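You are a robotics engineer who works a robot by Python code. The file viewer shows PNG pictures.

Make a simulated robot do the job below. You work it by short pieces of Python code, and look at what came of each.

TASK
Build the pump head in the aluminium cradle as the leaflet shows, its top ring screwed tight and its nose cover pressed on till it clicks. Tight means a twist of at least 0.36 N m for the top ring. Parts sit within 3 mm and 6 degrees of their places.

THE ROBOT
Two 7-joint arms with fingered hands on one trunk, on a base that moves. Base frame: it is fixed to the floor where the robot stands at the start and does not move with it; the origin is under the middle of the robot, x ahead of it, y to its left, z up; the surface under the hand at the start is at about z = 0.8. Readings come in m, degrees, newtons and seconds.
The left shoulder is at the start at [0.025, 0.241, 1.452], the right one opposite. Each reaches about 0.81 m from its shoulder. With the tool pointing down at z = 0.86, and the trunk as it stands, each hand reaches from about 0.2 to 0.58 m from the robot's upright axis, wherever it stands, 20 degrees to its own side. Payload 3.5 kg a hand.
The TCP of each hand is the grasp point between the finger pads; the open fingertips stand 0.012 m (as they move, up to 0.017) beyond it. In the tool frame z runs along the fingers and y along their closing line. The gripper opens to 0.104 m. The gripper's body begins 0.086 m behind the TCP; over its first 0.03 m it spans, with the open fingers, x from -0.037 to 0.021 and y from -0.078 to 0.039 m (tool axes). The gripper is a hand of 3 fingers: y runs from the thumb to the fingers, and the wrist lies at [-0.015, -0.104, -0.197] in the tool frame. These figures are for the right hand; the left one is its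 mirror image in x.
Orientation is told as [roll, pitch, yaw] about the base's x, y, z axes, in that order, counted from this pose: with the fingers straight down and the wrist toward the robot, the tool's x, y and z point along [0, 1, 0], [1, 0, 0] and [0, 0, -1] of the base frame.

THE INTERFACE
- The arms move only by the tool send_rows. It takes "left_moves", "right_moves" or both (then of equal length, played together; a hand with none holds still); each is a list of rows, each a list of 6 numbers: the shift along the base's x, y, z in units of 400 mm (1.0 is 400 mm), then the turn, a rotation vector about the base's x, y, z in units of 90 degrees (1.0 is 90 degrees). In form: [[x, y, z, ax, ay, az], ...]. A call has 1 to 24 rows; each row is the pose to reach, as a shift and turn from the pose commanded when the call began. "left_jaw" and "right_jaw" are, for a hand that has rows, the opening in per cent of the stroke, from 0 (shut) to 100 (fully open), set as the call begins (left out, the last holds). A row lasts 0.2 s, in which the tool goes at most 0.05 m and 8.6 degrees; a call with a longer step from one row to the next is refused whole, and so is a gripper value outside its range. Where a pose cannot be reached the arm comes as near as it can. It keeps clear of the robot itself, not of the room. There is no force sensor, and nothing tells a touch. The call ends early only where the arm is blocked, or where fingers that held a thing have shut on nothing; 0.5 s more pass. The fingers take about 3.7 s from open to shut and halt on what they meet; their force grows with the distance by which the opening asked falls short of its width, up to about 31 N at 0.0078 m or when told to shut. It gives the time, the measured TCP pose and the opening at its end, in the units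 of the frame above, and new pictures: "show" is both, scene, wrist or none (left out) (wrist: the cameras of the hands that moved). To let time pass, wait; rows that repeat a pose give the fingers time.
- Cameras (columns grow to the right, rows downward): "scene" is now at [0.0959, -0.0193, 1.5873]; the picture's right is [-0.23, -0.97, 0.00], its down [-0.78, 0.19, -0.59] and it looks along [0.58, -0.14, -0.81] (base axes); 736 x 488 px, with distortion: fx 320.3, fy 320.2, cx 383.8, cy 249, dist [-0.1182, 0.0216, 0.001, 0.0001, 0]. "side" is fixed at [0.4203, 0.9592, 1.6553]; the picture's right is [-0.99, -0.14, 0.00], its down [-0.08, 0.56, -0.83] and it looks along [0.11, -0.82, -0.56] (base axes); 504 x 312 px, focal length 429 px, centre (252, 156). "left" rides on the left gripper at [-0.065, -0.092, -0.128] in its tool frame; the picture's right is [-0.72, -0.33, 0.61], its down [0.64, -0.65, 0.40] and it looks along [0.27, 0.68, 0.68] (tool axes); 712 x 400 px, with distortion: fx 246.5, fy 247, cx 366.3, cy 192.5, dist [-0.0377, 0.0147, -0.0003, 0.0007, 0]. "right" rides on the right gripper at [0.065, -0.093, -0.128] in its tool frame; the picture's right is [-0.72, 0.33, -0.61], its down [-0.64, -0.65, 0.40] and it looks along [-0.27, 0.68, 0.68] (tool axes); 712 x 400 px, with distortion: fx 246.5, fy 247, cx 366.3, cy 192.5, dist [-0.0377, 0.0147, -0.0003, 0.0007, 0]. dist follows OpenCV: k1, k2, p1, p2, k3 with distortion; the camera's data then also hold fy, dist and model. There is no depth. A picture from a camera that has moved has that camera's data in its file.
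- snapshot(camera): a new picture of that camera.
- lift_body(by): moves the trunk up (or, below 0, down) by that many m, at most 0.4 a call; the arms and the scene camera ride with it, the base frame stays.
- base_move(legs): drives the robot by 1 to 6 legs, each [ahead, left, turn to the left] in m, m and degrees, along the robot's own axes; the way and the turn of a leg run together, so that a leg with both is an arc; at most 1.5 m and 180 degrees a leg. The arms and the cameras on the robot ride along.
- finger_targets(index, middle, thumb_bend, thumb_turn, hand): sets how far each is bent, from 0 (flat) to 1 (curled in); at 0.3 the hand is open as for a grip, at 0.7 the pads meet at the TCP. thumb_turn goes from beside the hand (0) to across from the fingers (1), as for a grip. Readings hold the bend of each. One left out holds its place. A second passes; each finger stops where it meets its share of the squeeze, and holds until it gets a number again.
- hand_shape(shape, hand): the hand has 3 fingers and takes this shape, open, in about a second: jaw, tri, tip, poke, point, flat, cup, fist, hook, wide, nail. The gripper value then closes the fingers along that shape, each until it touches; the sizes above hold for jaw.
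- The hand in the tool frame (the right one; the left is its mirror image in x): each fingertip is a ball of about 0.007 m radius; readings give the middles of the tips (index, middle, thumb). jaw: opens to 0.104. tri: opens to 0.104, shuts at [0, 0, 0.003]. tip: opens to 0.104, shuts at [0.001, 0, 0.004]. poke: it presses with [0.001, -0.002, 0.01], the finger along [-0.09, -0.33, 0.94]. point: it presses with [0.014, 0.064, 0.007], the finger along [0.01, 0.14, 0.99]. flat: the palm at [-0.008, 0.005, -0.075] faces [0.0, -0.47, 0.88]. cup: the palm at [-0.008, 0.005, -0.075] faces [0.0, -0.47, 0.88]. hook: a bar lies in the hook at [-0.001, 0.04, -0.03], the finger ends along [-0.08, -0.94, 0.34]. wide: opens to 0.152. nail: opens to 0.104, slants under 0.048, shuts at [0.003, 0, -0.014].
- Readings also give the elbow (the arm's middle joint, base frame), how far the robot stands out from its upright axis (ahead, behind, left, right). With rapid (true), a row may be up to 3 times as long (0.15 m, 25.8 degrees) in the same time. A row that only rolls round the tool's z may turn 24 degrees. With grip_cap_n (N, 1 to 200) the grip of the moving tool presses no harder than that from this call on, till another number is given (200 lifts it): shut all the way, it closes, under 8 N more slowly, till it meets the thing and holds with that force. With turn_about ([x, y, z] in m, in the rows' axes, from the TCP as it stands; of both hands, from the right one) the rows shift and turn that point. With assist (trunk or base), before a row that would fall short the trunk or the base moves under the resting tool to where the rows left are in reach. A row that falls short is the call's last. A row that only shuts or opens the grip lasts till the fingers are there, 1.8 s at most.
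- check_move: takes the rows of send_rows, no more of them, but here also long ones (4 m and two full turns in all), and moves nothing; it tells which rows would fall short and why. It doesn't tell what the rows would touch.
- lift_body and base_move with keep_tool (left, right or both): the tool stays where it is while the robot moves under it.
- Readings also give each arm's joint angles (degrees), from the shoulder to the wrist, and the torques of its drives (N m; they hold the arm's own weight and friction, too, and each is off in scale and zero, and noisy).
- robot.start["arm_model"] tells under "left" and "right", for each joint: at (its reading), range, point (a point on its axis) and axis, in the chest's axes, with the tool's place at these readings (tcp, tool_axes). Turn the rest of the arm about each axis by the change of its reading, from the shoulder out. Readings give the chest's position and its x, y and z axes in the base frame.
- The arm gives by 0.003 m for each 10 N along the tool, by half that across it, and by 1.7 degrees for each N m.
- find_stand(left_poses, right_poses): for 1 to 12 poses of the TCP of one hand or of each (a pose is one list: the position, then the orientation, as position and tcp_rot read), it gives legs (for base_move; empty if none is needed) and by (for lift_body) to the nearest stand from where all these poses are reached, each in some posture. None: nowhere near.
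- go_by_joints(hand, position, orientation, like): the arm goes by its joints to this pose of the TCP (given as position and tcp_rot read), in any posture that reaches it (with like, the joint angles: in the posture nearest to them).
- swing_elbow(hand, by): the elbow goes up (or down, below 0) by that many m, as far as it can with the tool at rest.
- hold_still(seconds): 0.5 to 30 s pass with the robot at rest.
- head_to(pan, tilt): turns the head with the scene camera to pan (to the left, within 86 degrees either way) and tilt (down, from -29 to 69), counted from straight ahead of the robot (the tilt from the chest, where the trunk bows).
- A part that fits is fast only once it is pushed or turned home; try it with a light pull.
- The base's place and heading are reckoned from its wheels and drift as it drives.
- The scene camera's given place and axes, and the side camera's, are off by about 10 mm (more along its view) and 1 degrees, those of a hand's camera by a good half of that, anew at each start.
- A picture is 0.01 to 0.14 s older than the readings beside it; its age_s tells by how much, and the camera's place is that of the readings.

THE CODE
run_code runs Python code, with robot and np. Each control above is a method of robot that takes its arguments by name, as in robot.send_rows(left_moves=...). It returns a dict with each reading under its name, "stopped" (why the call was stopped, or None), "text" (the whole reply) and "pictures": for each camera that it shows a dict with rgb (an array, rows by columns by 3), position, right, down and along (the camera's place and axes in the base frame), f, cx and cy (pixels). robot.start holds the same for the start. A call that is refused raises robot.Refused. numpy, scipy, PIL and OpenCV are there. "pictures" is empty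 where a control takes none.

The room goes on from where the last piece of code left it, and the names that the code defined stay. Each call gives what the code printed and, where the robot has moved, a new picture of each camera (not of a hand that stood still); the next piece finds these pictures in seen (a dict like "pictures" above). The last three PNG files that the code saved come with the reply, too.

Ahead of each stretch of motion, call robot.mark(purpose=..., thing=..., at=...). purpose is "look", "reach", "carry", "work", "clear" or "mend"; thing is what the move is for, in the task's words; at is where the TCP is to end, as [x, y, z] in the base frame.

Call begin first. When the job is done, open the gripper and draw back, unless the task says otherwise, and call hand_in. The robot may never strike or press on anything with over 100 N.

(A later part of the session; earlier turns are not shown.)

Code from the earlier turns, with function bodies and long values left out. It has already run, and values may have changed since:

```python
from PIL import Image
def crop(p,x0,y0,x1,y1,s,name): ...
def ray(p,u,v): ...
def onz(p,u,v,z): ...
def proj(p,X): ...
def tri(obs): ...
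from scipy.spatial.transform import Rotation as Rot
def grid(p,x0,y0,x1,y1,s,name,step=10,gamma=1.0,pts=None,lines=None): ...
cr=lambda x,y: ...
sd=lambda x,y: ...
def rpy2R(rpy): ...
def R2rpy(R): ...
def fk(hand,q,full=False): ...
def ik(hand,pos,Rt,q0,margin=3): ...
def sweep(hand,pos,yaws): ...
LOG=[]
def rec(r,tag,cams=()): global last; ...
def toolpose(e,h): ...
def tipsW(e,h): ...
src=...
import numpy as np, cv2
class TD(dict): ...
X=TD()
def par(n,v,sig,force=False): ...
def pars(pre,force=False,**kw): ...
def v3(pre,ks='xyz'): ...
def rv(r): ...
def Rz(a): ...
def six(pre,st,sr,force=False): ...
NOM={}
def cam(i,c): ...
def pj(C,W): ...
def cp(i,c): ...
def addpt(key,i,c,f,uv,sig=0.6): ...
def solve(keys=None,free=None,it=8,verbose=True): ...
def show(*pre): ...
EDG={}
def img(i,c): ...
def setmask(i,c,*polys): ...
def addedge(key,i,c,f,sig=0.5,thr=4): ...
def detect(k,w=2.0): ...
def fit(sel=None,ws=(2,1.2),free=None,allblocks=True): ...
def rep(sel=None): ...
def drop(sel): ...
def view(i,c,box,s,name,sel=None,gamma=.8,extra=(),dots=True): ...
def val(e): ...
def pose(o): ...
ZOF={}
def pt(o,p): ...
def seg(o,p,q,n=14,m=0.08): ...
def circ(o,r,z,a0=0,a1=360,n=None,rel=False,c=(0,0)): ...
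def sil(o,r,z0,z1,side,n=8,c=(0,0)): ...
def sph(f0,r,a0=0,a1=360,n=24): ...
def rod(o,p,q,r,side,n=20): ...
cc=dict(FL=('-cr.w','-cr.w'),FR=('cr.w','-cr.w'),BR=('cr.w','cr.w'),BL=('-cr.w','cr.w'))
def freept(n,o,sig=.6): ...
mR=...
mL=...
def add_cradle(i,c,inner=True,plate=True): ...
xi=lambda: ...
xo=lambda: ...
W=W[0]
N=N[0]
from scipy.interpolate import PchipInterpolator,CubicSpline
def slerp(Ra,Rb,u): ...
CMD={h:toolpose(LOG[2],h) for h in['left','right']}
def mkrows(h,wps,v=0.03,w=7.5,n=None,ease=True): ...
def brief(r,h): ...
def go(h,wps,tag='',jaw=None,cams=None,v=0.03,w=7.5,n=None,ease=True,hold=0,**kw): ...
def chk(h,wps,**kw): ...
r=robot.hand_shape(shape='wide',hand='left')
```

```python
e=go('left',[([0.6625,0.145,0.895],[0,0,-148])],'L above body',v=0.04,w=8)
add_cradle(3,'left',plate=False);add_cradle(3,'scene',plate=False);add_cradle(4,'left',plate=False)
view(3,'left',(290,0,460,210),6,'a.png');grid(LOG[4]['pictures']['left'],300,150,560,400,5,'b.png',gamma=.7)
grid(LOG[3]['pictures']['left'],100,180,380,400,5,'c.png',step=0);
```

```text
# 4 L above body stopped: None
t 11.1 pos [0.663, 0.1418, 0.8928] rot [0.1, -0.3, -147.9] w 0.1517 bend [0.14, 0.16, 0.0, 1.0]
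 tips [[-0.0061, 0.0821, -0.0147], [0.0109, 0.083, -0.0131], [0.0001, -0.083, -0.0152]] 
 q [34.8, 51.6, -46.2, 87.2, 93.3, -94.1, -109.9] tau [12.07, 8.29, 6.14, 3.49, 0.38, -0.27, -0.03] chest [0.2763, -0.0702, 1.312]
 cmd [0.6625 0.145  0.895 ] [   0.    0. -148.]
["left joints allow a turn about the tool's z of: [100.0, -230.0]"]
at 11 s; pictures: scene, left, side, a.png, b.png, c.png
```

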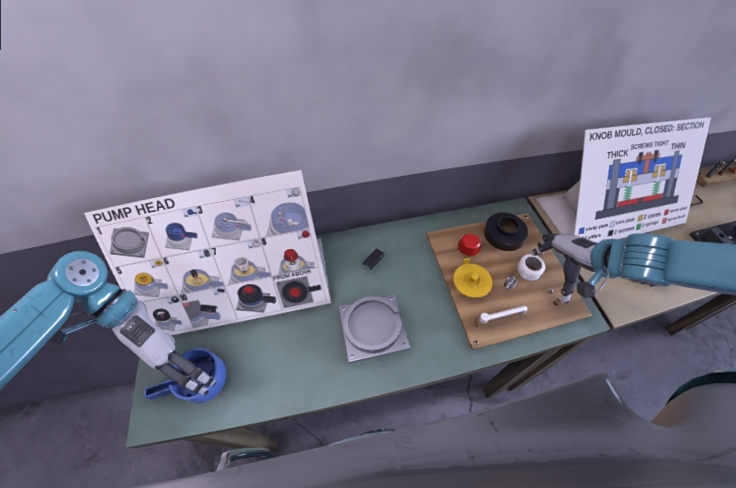

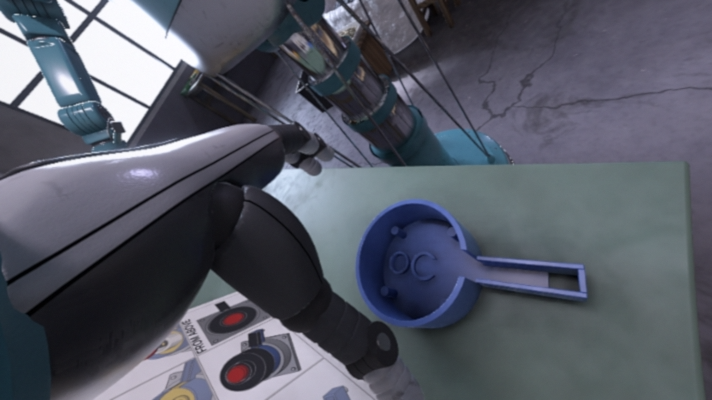

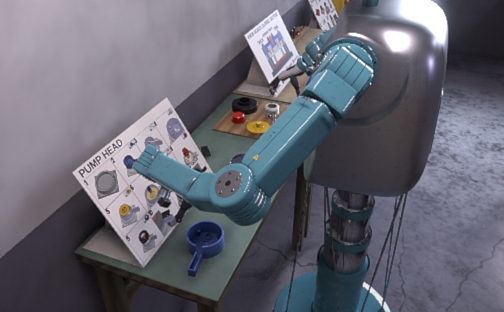

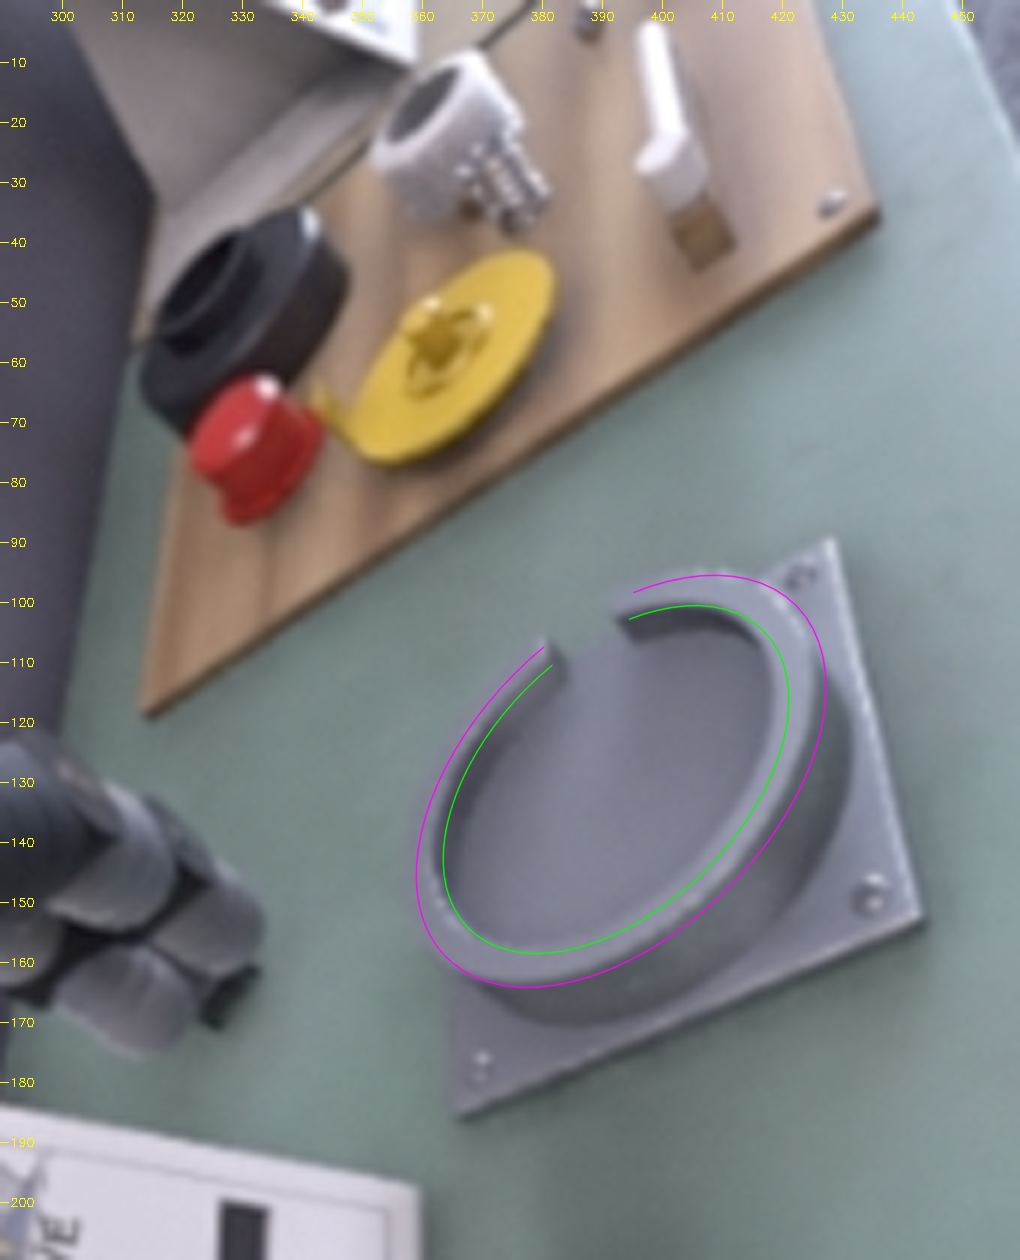

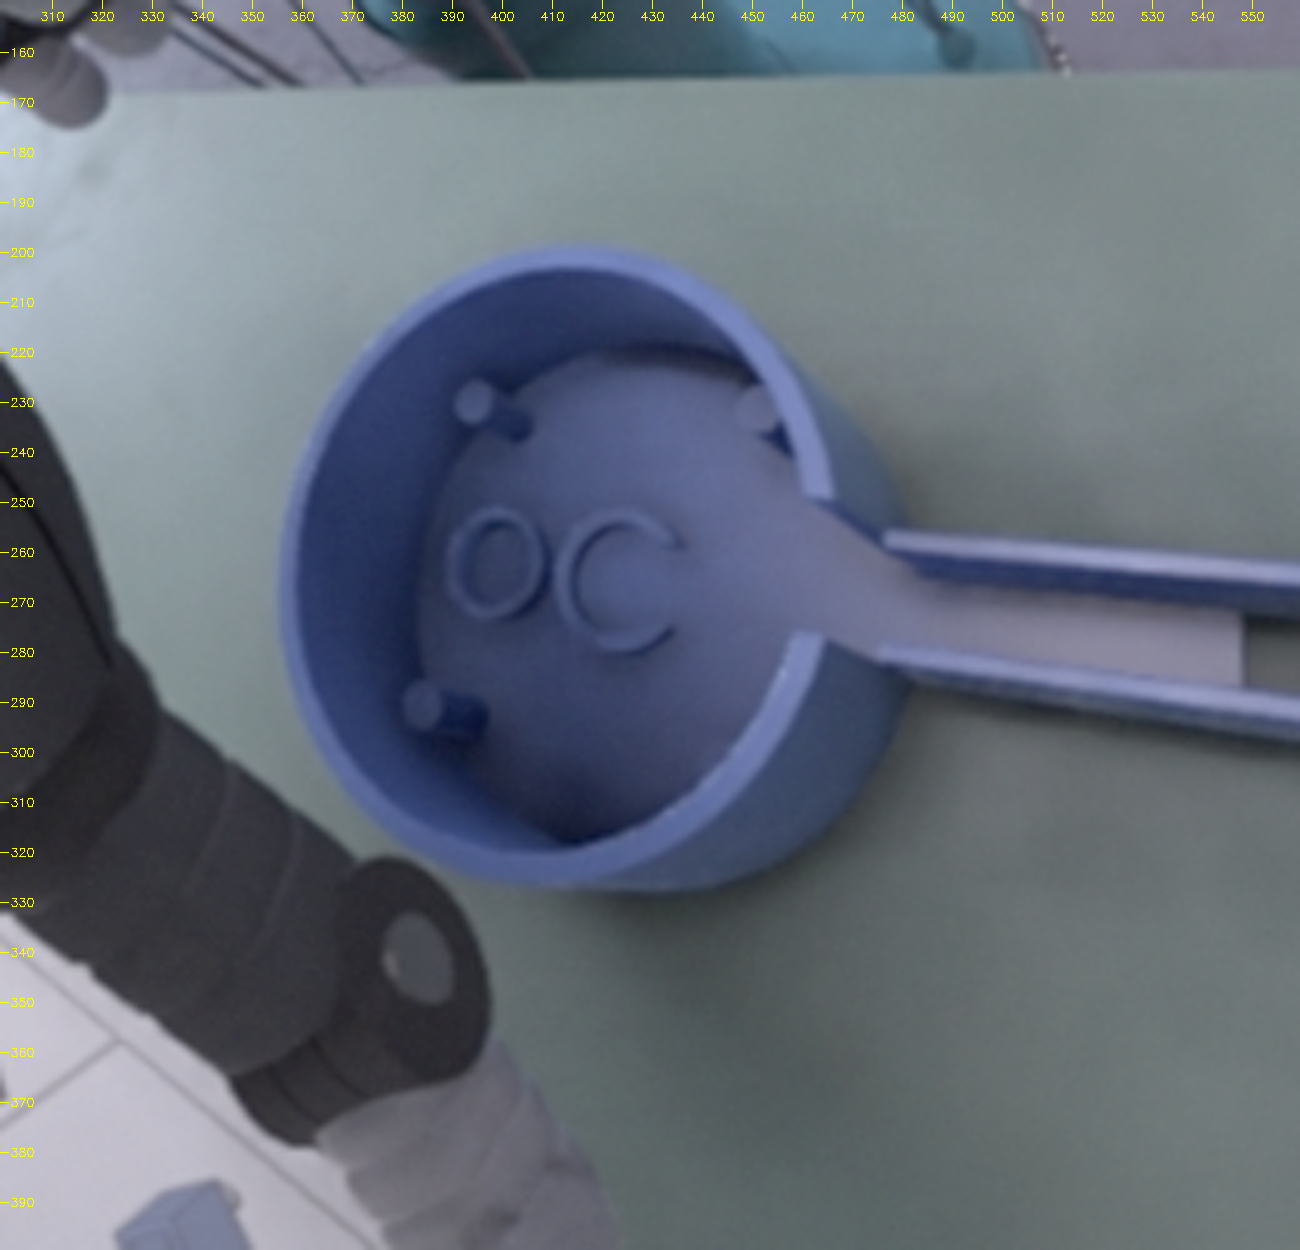

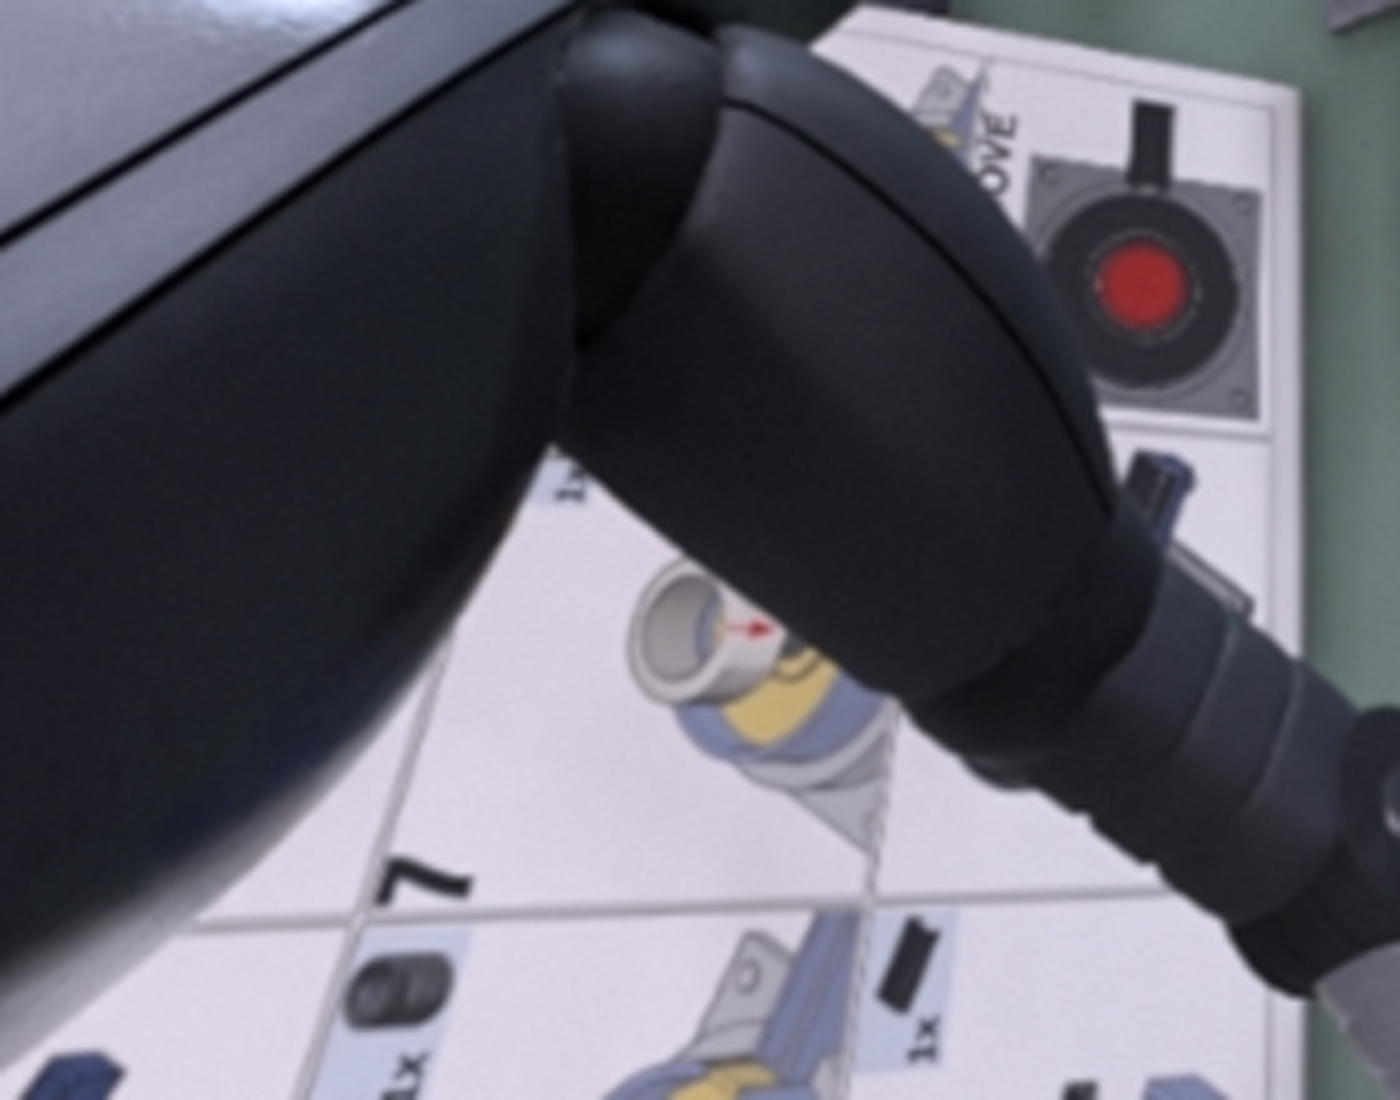

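```python
mLw=[(0,170),(120,138),(260,118),(300,118),(338,150),(330,175),(285,175),(275,195),(315,235),(335,285),(398,325),(428,400),(365,400),(345,368),(215,275),(160,345),(60,400),(0,400)]
setmask(3,'left',mLw);setmask(4,'left',mLw)
drop(lambda k:k[2]=='b0.top' or (k[:2]==(4,'left') and k[2].startswith('cr')))
for k,uv in dict(FR=(428.3,89.2),FL=(443,152),BL=(365.5,185.2)).items(): addpt('p.cr'+k,3,'left',pt('cr',cc[k]+('cr.hp',)),np.array(uv),.8)
freept('lBR',[(3,'left',(359.7,197.3))]);freept('bFL',[(3,'left',(435.5,33.5))],1);freept('bBL',[(3,'left',(312.5,117.3))],1)
addedge('cr.foot',3,'left',circ('cr','cr.ro','cr.hp',-60,60,rel=True),sig=1)
pars('B',sw=(.0095,.004),ni=(.0065,.003),hf=(.004,.004));X['B.h']=.042;X['B.ri']=.0465;X['B.ro']=.0497
xb=lambda:np.sqrt(X['B.ro']**2-X['B.sw']**2)
addpt('p.bs1',4,'left',pt('b0',(xb,'B.sw','B.h')),np.array([465.8,249.2]));addpt('p.bs2',4,'left',pt('b0',(xb,'-B.sw','B.h')),np.array([464,276.4]))
def add_body(o,i,c,nose=True,bot=True,outer=True,rng=(16,344)):
    addedge(o+'.in',i,c,circ(o,'B.ri','B.h',*rng))
    if outer: addedge(o+'.top',i,c,circ(o,'B.ro','B.h',*rng))
    if bot: addedge(o+'.bot',i,c,circ(o,'B.ro',0,-80,80,rel=True),sig=1)
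    if nose:
        for nm,y in[('a','B.nw'),('b','B.ni'),('c','-B.ni'),('d','-B.nw')]:
            addedge(o+'.n'+nm,i,c,seg(o,(.056,y,'B.nh'),(.108,y,'B.nh'),20,0))
        addedge(o+'.ne',i,c,seg(o,('B.L',-.007,'B.nh'),('B.L',.007,'B.nh'),8,0))
for i,c in[(2,'scene'),(0,'scene'),(0,'side'),(1,'left'),(2,'left')]: addedge('b0.in',i,c,circ('b0','B.ri','B.h',16,344),sig=1)
addpt('p.bn1',4,'left',pt('b0',('B.L','-B.nw','B.nh')),np.array([587,299]),1.5);addpt('p.bn2',4,'left',pt('b0',('B.L','B.nw','B.nh')),np.array([583.5,264]),1.5)
fit(lambda k:k[0]==3,ws=(3,));add_body('b0',4,'left')
view(4,'left',(345,185,605,340),5,'a.png',gamma=.7);show('mleft','T','cr','b0','B')
```

```text
n 1678 params 151 med|r| 0.3
mleft x=0.58(2.19) y=-2.70(1.80) z=3.39(2.32) a=1.01(0.17) b=-0.49(0.14) c=0.45(0.19)
T z=804.55(3.51)
cr x=599.87(0.84) y=-219.99(0.79) c=-104.87(0.29) w=64.04(0.25) hp=7.06(0.78) h=30.94(0.75) hf=19.41(0.81) ri=50.57(0.15) ro=59.82(0.18) nw=10.62(0.24) s=55.01(0.22) hs=7.64(0.89)
b0 x=662.31(1.08) y=142.87(0.65) c=82.98(0.40)
B ro=49.58(0.23) ri=46.50(0.00) h=38.25(2.49) L=112.36(0.76) nw=9.17(0.53) nh=20.90(1.21) sw=9.32(0.32) ni=6.50(0.00) hf=4.00(0.00)
at 11 s; pictures: a.png
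```

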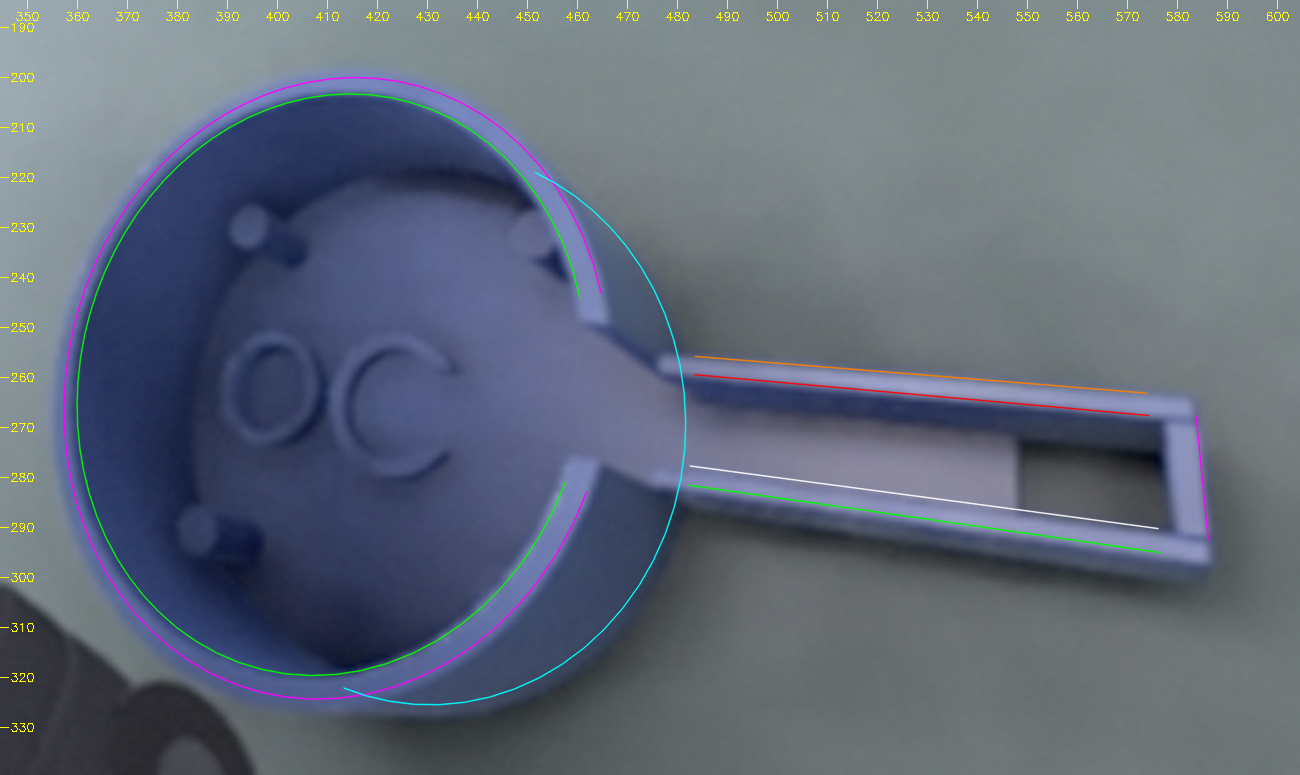

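```python
COL={}
s2=src[src.index('def detect'):src.index('def fit')].replace("G=np.linalg.norm(prof[:,4:]-prof[:,:-4],axis=2)/1.73;","dP=prof[:,4:]-prof[:,:-4];G=np.abs(dP@np.array(COL[k],float)) if k in COL else np.linalg.norm(dP,axis=2)/1.73;")
exec(s2)
BLUE=(0,-1,1)
drop(lambda k:k[2] in('p.bn1','p.bn2') and k[0]==4)
for k in EDG:
    if k[2] in('b0.top','b0.bot','b0.s1','b0.s-1'): COL[k]=BLUE;EDG[k]=(EDG[k][0],1.0,2.5)
addedge('b0.top',4,'left',circ('b0','B.ro','B.h',85,275,rel=True),thr=2.5)
fit(ws=(2.5,1.5,1.2));show('mleft','mscene','T','cr','b0','B','v1left','v2left','v3left','v4left')
view(4,'left',(345,185,605,340),5,'a.png',gamma=.7);view(3,'left',(340,80,460,200),7,'b.png')
rep(lambda k:k[0] in(3,4))
for i in range(3,5):
  for h in['left']:
    p,R=toolpose(LOG[i],h);Rc,t,_=NOM[i,h];print(i,h,R.T@(t-p),(Rc@R).ravel())
```

```text
n 2124 params 153 med|r| 0.25
n 2126 params 153 med|r| 0.22
n 2118 params 153 med|r| 0.21
mleft x=-0.10(2.15) y=-2.01(1.76) z=3.81(2.30) a=0.90(0.16) b=-0.51(0.12) c=0.38(0.18)
mscene x=9.57(2.49) y=-2.97(3.00) z=-16.44(2.98) a=0.44(0.16) b=0.47(0.21) c=0.01(0.22)
T z=804.81(3.42)
cr x=600.20(0.82) y=-219.31(0.71) c=-104.99(0.27) w=63.95(0.23) hp=7.56(0.69) h=31.37(0.64) hf=19.82(0.72) ri=50.45(0.13) ro=59.73(0.16) nw=10.60(0.24) s=54.90(0.21) hs=8.12(0.83)
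b0 x=663.47(0.85) y=143.32(0.55) c=83.05(0.27)
B ro=49.85(0.21) ri=45.72(0.18) h=42.37(0.45) L=110.79(0.45) nw=9.21(0.07) nh=20.87(0.91) sw=9.14(0.28) ni=6.91(0.07) hf=4.00(0.00)
v1left x=-0.11(0.26) y=-0.08(0.26) z=0.00(0.27) a=0.00(0.04) b=0.02(0.04) c=-0.01(0.04)
v2left x=0.20(0.25) y=-0.03(0.26) z=0.15(0.25) a=-0.02(0.04) b=-0.04(0.04) c=0.01(0.04)
v3left x=-0.07(0.27) y=0.24(0.29) z=-0.22(0.27) a=0.06(0.04) b=0.00(0.05) c=0.00(0.05)
v4left x=-0.04(0.29) y=-0.15(0.29) z=0.00(0.29) a=-0.01(0.05) b=0.02(0.05) c=0.00(0.05)
(3, 'left', 'p.crFR') 2 mean -0.30 rms 0.31
(3, 'left', 'p.crFL') 2 mean -0.32 rms 0.34
(3, 'left', 'p.crBL') 2 mean -0.25 rms 0.29
(3, 'left', 'p.lBR') 2 mean -0.17 rms 0.17
(3, 'left', 'p.bFL') 2 mean 0.23 rms 0.32
(3, 'left', 'p.bBL') 2 mean 0.31 rms 0.43
(4, 'left', 'p.bs1') 2 mean 0.24 rms 0.33
(4, 'left', 'p.bs2') 2 mean 0.29 rms 0.32
(3, 'left', 'cr.in') 66 mean 0.19 rms 0.27
(3, 'left', 'cr.outN') 46 mean -0.18 rms 0.29
(3, 'scene', 'cr.in') 66 mean -0.11 rms 0.21
(3, 'scene', 'cr.outN') 63 mean -0.02 rms 0.22
(3, 'left', 'cr.foot') 24 mean 0.10 rms 0.34
(4, 'left', 'b0.in') 65 mean -0.01 rms 0.13
(4, 'left', 'b0.top') 33 mean -0.01 rms 0.08
(4, 'left', 'b0.bot') 26 mean -0.10 rms 0.40
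(4, 'left', 'b0.na') 20 mean 0.08 rms 0.13
(4, 'left', 'b0.nb') 20 mean -0.07 rms 0.12
(4, 'left', 'b0.nc') 20 mean -0.10 rms 0.29
(4, 'left', 'b0.nd') 20 mean 0.06 rms 0.08
(4, 'left', 'b0.ne') 8 mean 0.03 rms 0.22
3 left [-0.0648 -0.0917 -0.1298] [-0.7169 -0.3267  0.6159  0.6428 -0.6516  0.4027  0.2697  0.6846  0.6771]
4 left [-0.0654 -0.0937 -0.1297] [-0.7186 -0.3271  0.6137  0.6416 -0.6524  0.4034  0.2685  0.6836  0.6787]
at 11 s; pictures: a.png, b.png
```

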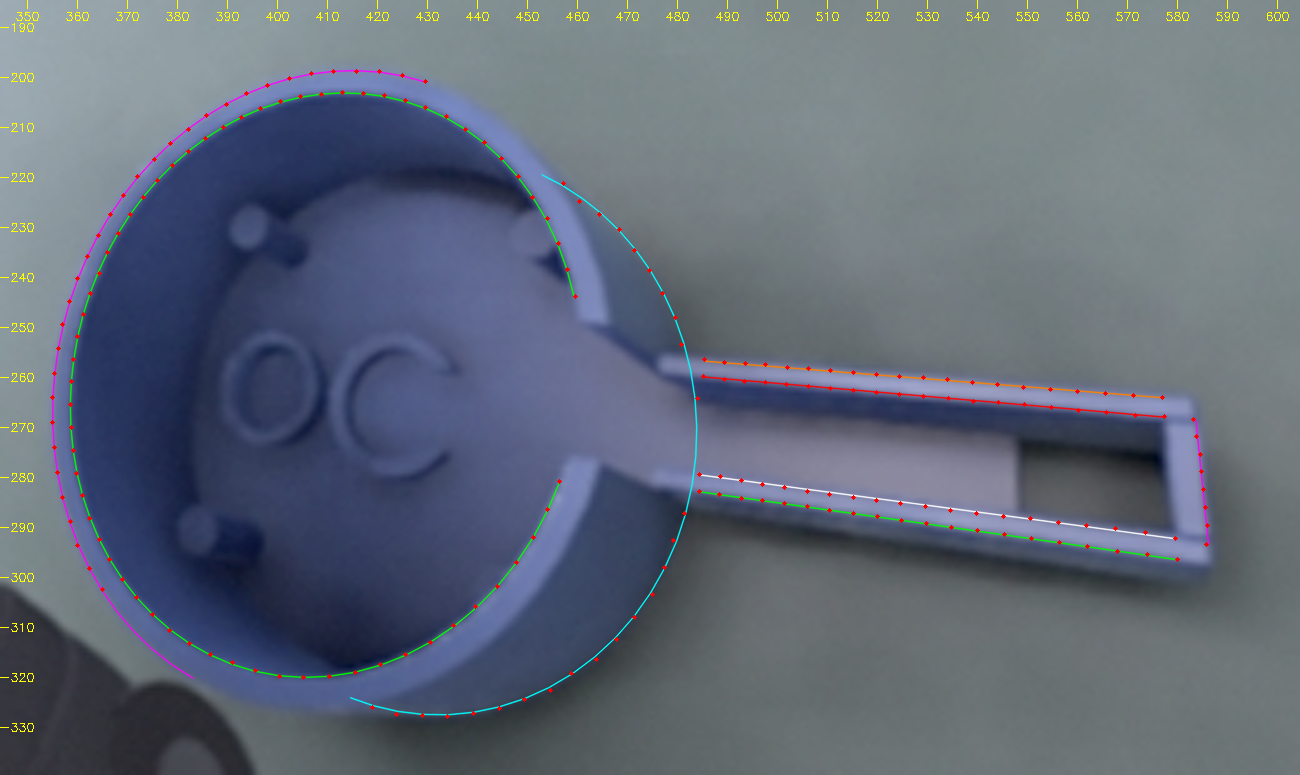

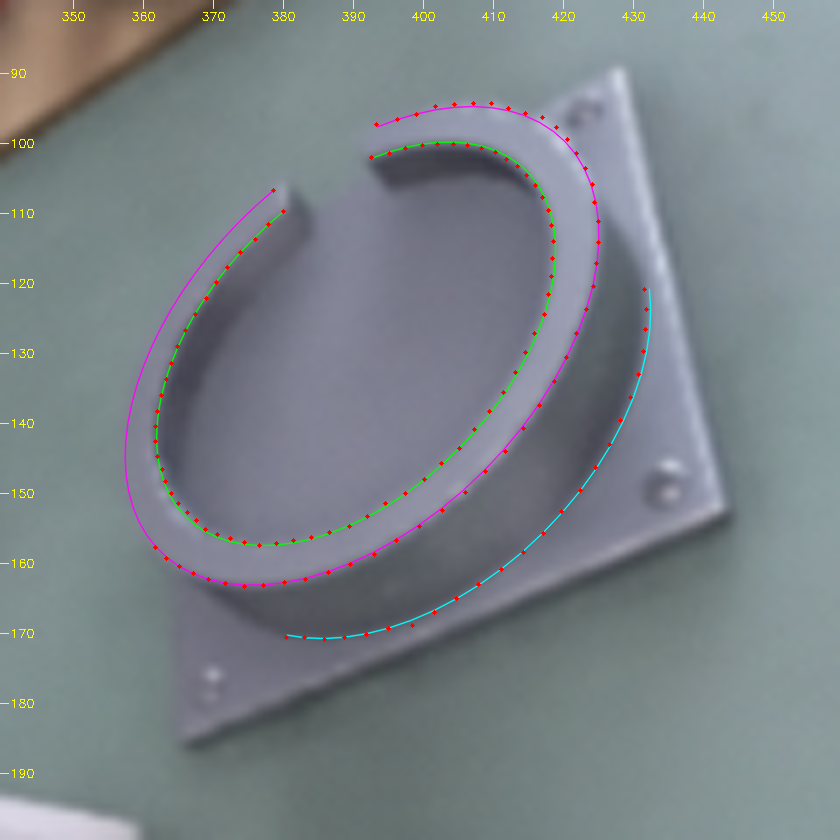

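```python
def mount(h):
    A=[];Q=[]
    for i,e in enumerate(LOG):
        for hh in['left','right']:
            if hh in e['pictures']:
                cam(i,hh);p,R=toolpose(e,hh);Rc,t,_=NOM[i,hh];a=R.T@(t-p);M=Rc@R
                if hh!=h: a=a*[-1,1,1];M=np.diag([-1,1,1])@M@np.diag([-1,1,1])
                A.append(a);Q.append(M)
    return np.mean(A,0),Rot.from_matrix(np.array(Q)).mean().as_matrix()
MT={h:mount(h) for h in['left','right']};print(MT)
def tcp(i,h):
    cam(i,h);Rc,t,_=NOM[i,h];a,M=MT[h];n='v%d%s'%(i,h)
    R=rv(v3(n,'abc'))@Rc.T@M;return t+v3(n)-R@a,R
def tips(i,h):
    p,R=tcp(i,h);return p+np.array(LOG[i][h+'_fingertips'])@R.T
def tipc(i,h,r=.007): return [sph(lambda q=q:q,r) for q in tips(i,h)]
for i in range(1,5): p,R=tcp(i,'left');print(i,p,R2rpy(R))
a=view(1,'left',(300,150,380,220),8,'a.png',sel=lambda k:0,extra=tipc(1,'left'));b=view(2,'left',(360,295,440,365),8,'b.png',sel=lambda k:0,extra=tipc(2,'left'))
c=view(3,'left',(280,115,360,185),8,'b.png',sel=lambda k:0,extra=tipc(3,'left'));d=view(3,'scene',(240,270,320,340),8,'b.png',sel=lambda k:0,extra=tipc(3,'left'))
Image.fromarray(np.vstack([np.hstack([a,b]),np.hstack([c,d])])).save('a.png')
a=view(1,'right',(355,150,435,220),8,'b.png',sel=lambda k:0,extra=tipc(1,'right'));b=view(2,'right',(300,285,380,355),8,'b.png',sel=lambda k:0,extra=tipc(2,'right'))
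Image.fromarray(np.hstack([a,b])).save('b.png')
```

```text
{'left': (array([-0.0656, -0.0923, -0.1291]), array([[-0.7186, -0.3268,  0.6139],
       [ 0.6415, -0.6524,  0.4036],
       [ 0.2686,  0.6838,  0.6784]])), 'right': (array([ 0.0656, -0.0923, -0.1291]), array([[-0.7186,  0.3268, -0.6139],
       [-0.6415, -0.6524,  0.4036],
       [-0.2686,  0.6838,  0.6784]]))}
1 [ 0.5867 -0.1682  1.095 ] [ -0.0254   0.0971 -14.9533]
2 [ 0.5855 -0.1681  0.9569] [ -0.0328  -0.0913 -14.9865]
3 [ 0.6213 -0.0013  0.9444] [  0.0413  -0.1906 -82.2327]
4 [0.6643 0.1423 0.8934] [   0.0998   -0.3022 -147.9024]
at 11 s; pictures: a.png, b.png
```

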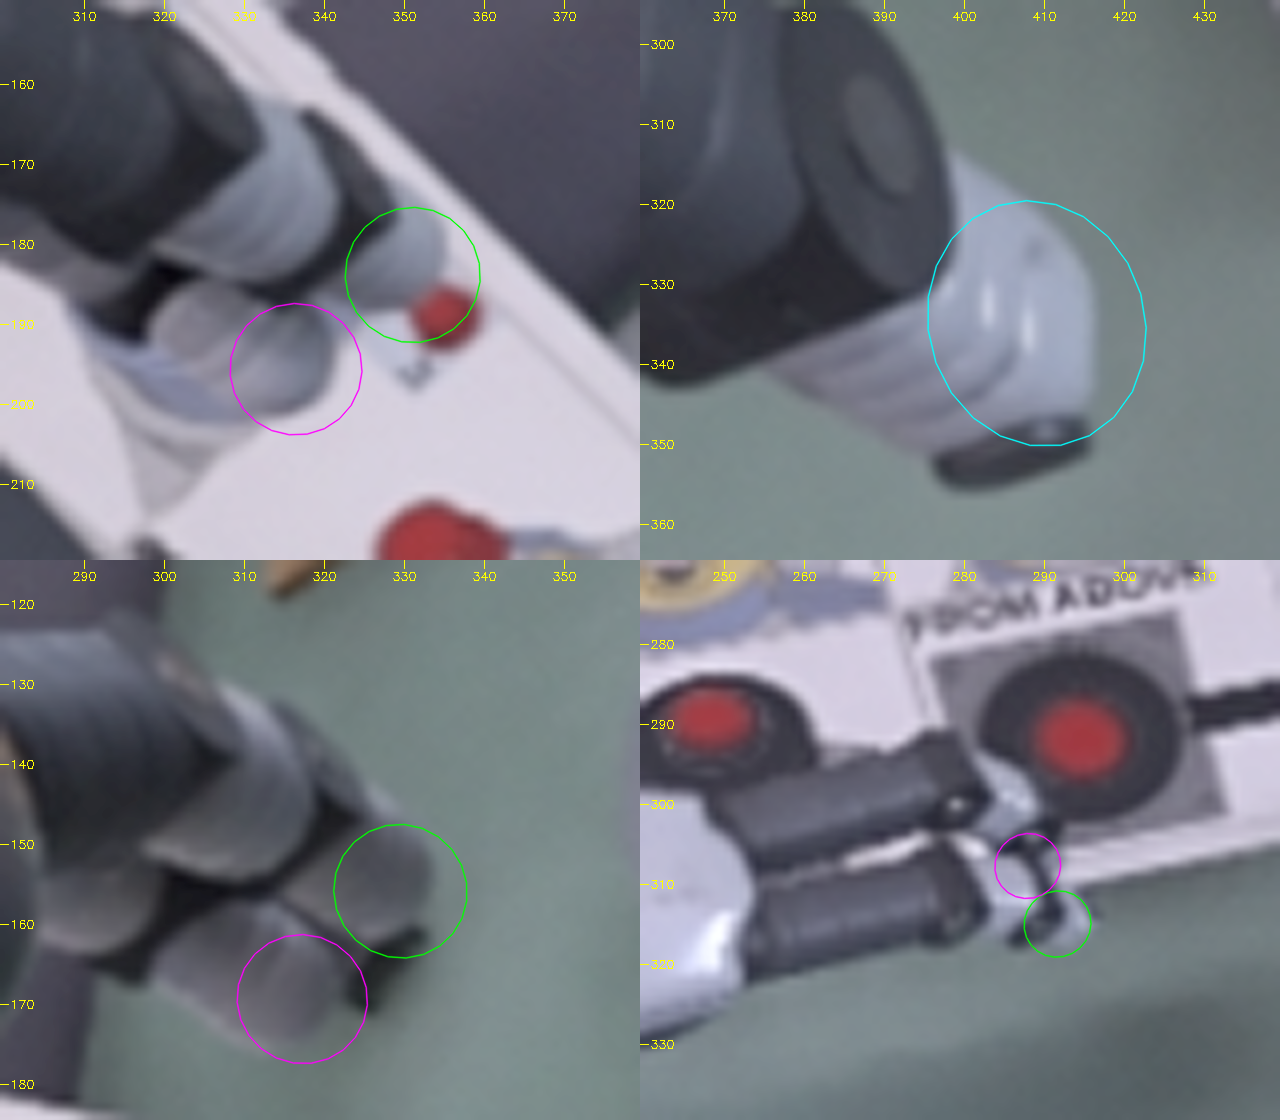

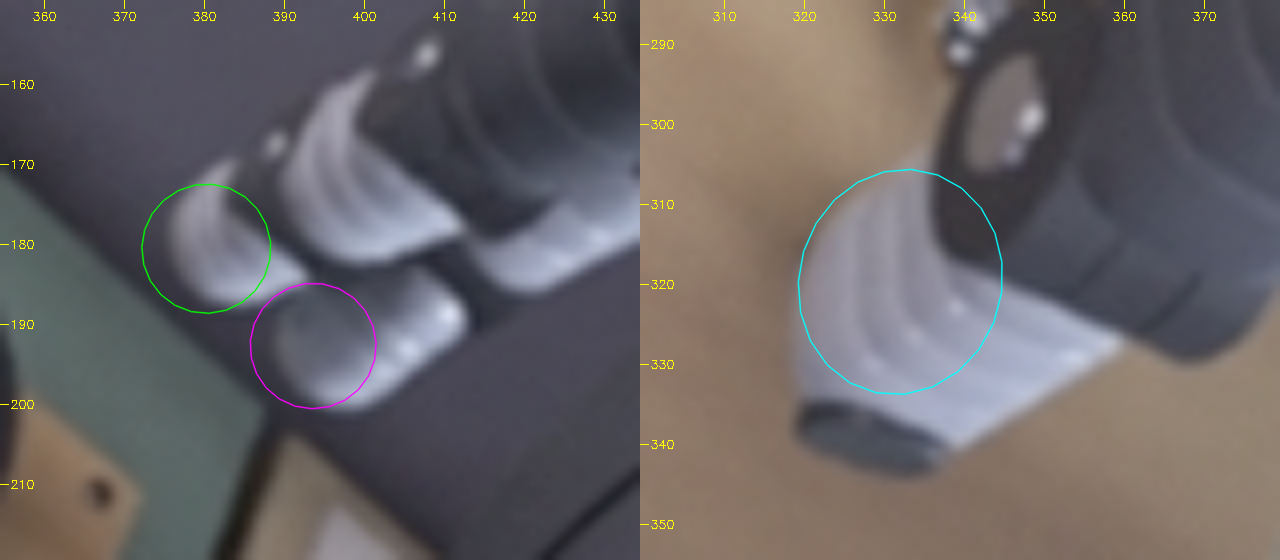

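```python
def addtip(i,h,j,uv,sig=1.3,c=None): addpt('p.tip%s%d'%(h,j),i,c or h,lambda:tips(i,h)[j],np.array(uv,float),sig)
for i,h,j,uv in[(1,'left',0,(347,181)),(1,'left',1,(333,193.5)),(2,'left',2,(403,331)),(3,'left',0,(325,153)),(3,'left',1,(314,167)),(1,'right',0,(384,179.3)),(1,'right',1,(397.7,192)),(2,'right',2,(332,321))]: addtip(i,h,j,uv,2 if j==2 else 1.2)
solve();show('mleft','mright','mscene','T','cr','b0','B')
print(tcp(4,'left')[0]-CMD['left'][0])
tz=X['T.z']
sv=CMD['left']
chk('left',[([X['b0.x'],X['b0.y'],tz+0.03],[0,0,-148]),([X['b0.x'],X['b0.y'],tz+0.09],[0,0,-148]),([0.62,-0.04,tz+0.10],[0,0,-62]),([X['cr.x'],X['cr.y'],tz+0.09],[0,0,24]),([X['cr.x'],X['cr.y'],tz+0.05],[0,0,24])])
```

```text
n 2134 params 153 med|r| 0.21
mleft x=2.94(0.55) y=-0.19(0.62) z=7.10(0.66) a=0.92(0.09) b=-0.47(0.09) c=0.42(0.10)
mright x=-6.08(0.91) y=4.30(0.83) z=-1.65(1.25) a=0.10(0.16) b=-0.47(0.15) c=-0.07(0.10)
mscene x=9.76(2.14) y=-0.38(2.12) z=-12.44(1.22) a=0.44(0.15) b=0.50(0.16) c=0.05(0.13)
T z=800.10(0.86)
cr x=600.37(0.45) y=-219.33(0.46) c=-104.93(0.16) w=63.93(0.18) hp=7.62(0.66) h=31.43(0.61) hf=19.87(0.70) ri=50.44(0.09) ro=59.71(0.10) nw=10.61(0.24) s=54.88(0.18) hs=8.19(0.81)
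b0 x=663.35(0.51) y=143.33(0.43) c=83.10(0.16)
B ro=49.83(0.16) ri=45.71(0.13) h=42.36(0.44) L=110.75(0.33) nw=9.20(0.07) nh=20.88(0.91) sw=9.13(0.28) ni=6.91(0.06) hf=4.00(0.00)
[ 0.0017 -0.0027 -0.0016]
every row is in reach
left fingertips at the last pose, as now bent (base frame): [[0.678, -0.192, 0.864], [0.672, -0.176, 0.862], [0.525, -0.253, 0.864]]
at 11 s; pictures: scene, side
```

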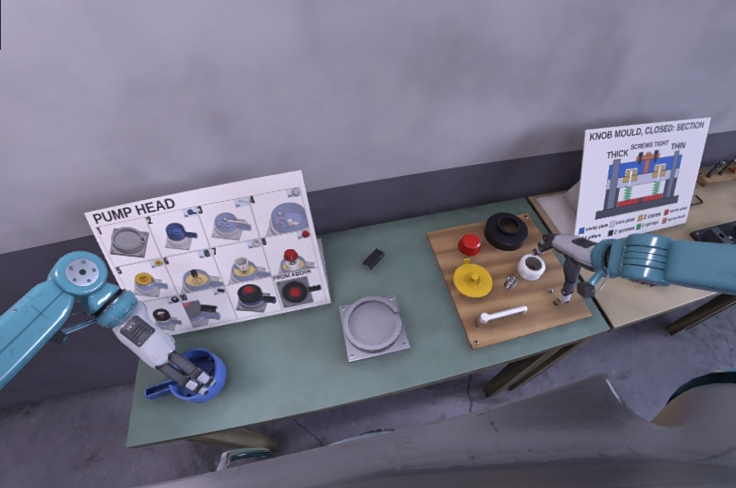

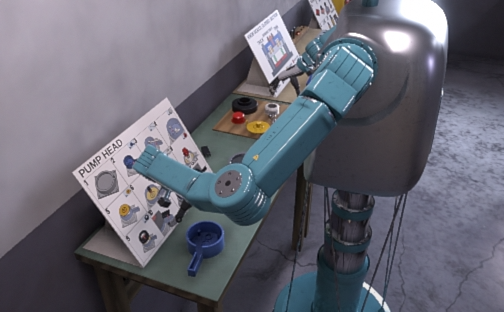

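```python
def lastv(h): return max(i for i,e in enumerate(LOG) if h in e['pictures'])
def comp(h,p,o):
    """commanded pose that should give the actual pose p,o (local offset taken out)"""
    pa,Ra=tcp(lastv(h),h);pc,Rc=CMD[h];R=np.array(o) if np.ndim(o)==2 else rpy2R(o)
    return (np.array(p)-(pa-pc),(Rc@Ra.T)@R)
def grip(h,jaw,tag,cap=None,n=1,cams=None):
    kw={} if cap is None else dict(grip_cap_n=cap)
    r=robot.send_rows(**{h+'_moves':[[0]*6]*n,h+'_jaw':jaw},**kw)
    if r.get('stopped'): print(r['text'])
    e=rec(r,tag,[h,'scene','side'] if cams is None else cams);brief(r,h)
    ex=[l for l in r['text'].split('\n') if not l.startswith(('left_','right_','time_s','trunk','robot x','stands','chest','head'))]
    if ex: print(ex)
    return e
Rg=rpy2R([0,0,-148]);pg=np.array([X['b0.x'],X['b0.y'],0.833])-Rg[:,0]*0.0012
e=go('left',[comp('left',pg,Rg)],'L at body',jaw=80,v=0.015)
p,R=tcp(len(LOG)-1,'left');print(p-pg,R2rpy(R))
```

```text
# 5 L at body stopped: None
t 12.8 pos [0.6605, 0.1467, 0.8333] rot [-0.1, 0.0, -148.0] w 0.1197 bend [0.25, 0.25, 0.02, 0.98]
 tips [[-0.0052, 0.0672, -0.0019], [0.0114, 0.0679, -0.0018], [0.0, -0.0663, -0.0034]] 
 q [32.5, 46.6, -48.5, 77.2, 88.7, -89.6, -117.3] tau [12.07, 8.02, 5.1, 3.33, 0.25, -0.42, 0.03] chest [0.2762, -0.0701, 1.312]
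 cmd [0.661  0.147  0.8346] [  -0.1    0.3 -148.1]
["left joints allow a turn about the tool's z of: [90.0, -210.0]"]
[-0.0002 -0.0005  0.0008] [  -0.1358    0.0857 -147.9031]
at 13 s; pictures: scene, left, side
```

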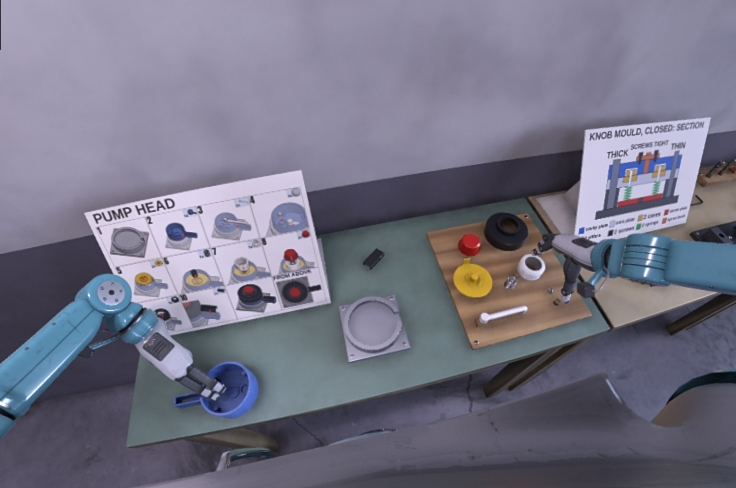

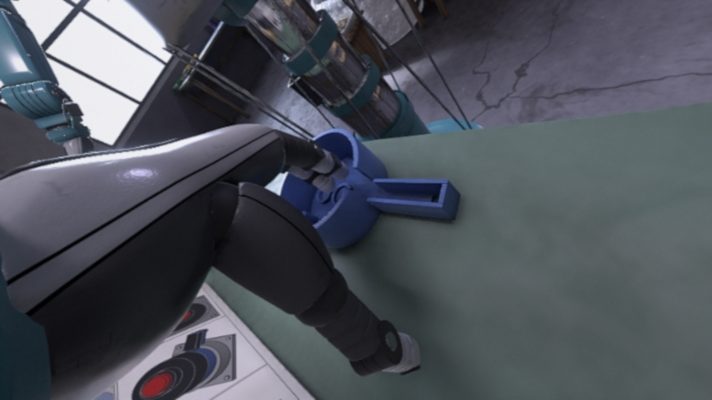

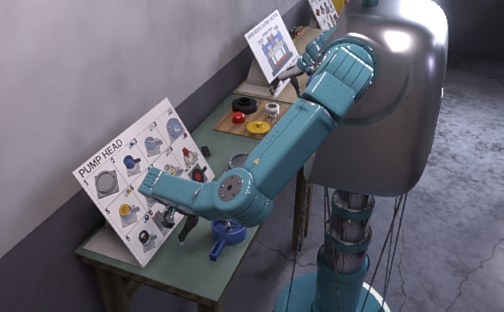

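```python
print(LOG[5]['text'])
E=LOG[5]['pictures']
view(5,'left',(260,110,480,270),6,'a.png',gamma=.6,extra=tipc(5,'left'))
view(5,'scene',(150,340,290,440),8,'b.png',gamma=.7,extra=tipc(5,'left')+[circ('b0','B.ro','B.h')])
view(5,'side',(160,195,265,275),10,'c.png',gamma=.7,extra=tipc(5,'left')+[circ('b0','B.ro','B.h')]);
```

```text
time_s: 12.8
left_position: [0.6605, 0.1467, 0.8333]
left_tcp_rot: [-0.1, 0.0, -148.0]
left_grip_width: 0.1197
left_shape: wide
left_bend: [0.25, 0.25, 0.02, 0.98]
left_fingertips: [[-0.0052, 0.0672, -0.0019], [0.0114, 0.0679, -0.0018], [0.0, -0.0663, -0.0034]]
left_joint angles: [32.5, 46.6, -48.5, 77.2, 88.7, -89.6, -117.3]
left_joint torques: [12.07, 8.02, 5.1, 3.33, 0.25, -0.42, 0.03]
left_elbow: [0.5314, 0.3242, 1.1262]
right_position: [0.4876, -0.5817, 0.9016]
right_tcp_rot: [0.1, 0.0, -15.0]
right_grip_width: 0.1036
right_shape: jaw
right_bend: [0.3, 0.3, 0.3, 0.97]
right_fingertips: [[0.0063, 0.0583, 0.0036], [-0.0109, 0.0594, 0.0043], [-0.0007, -0.0587, 0.0017]]
right_joint angles: [-18.5, 86.8, -21.0, 112.8, 23.4, -26.3, 65.8]
right_joint torques: [5.04, 9.38, 5.22, 0.65, -0.2, 0.2, -0.01]
right_elbow: [0.1667, -0.6003, 1.2728]
left joints allow a turn about the tool's z of: [90.0, -210.0]
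trunk travel left (down, up): [-0.406, 0.348]
robot x, y, heading: [0.2529, -0.0629, -15.0]
stands out: [0.471, 0.24, 0.519, 0.604]
chest position: [0.2762, -0.0701, 1.312]
chest axes: [[0.9641, -0.259, -0.0585], [0.2594, 0.9658, 0.0], [0.0565, -0.0152, 0.9983]]
head pan, tilt: [-13.5, 53.7]
at 13 s; pictures: a.png, b.png, c.png
```

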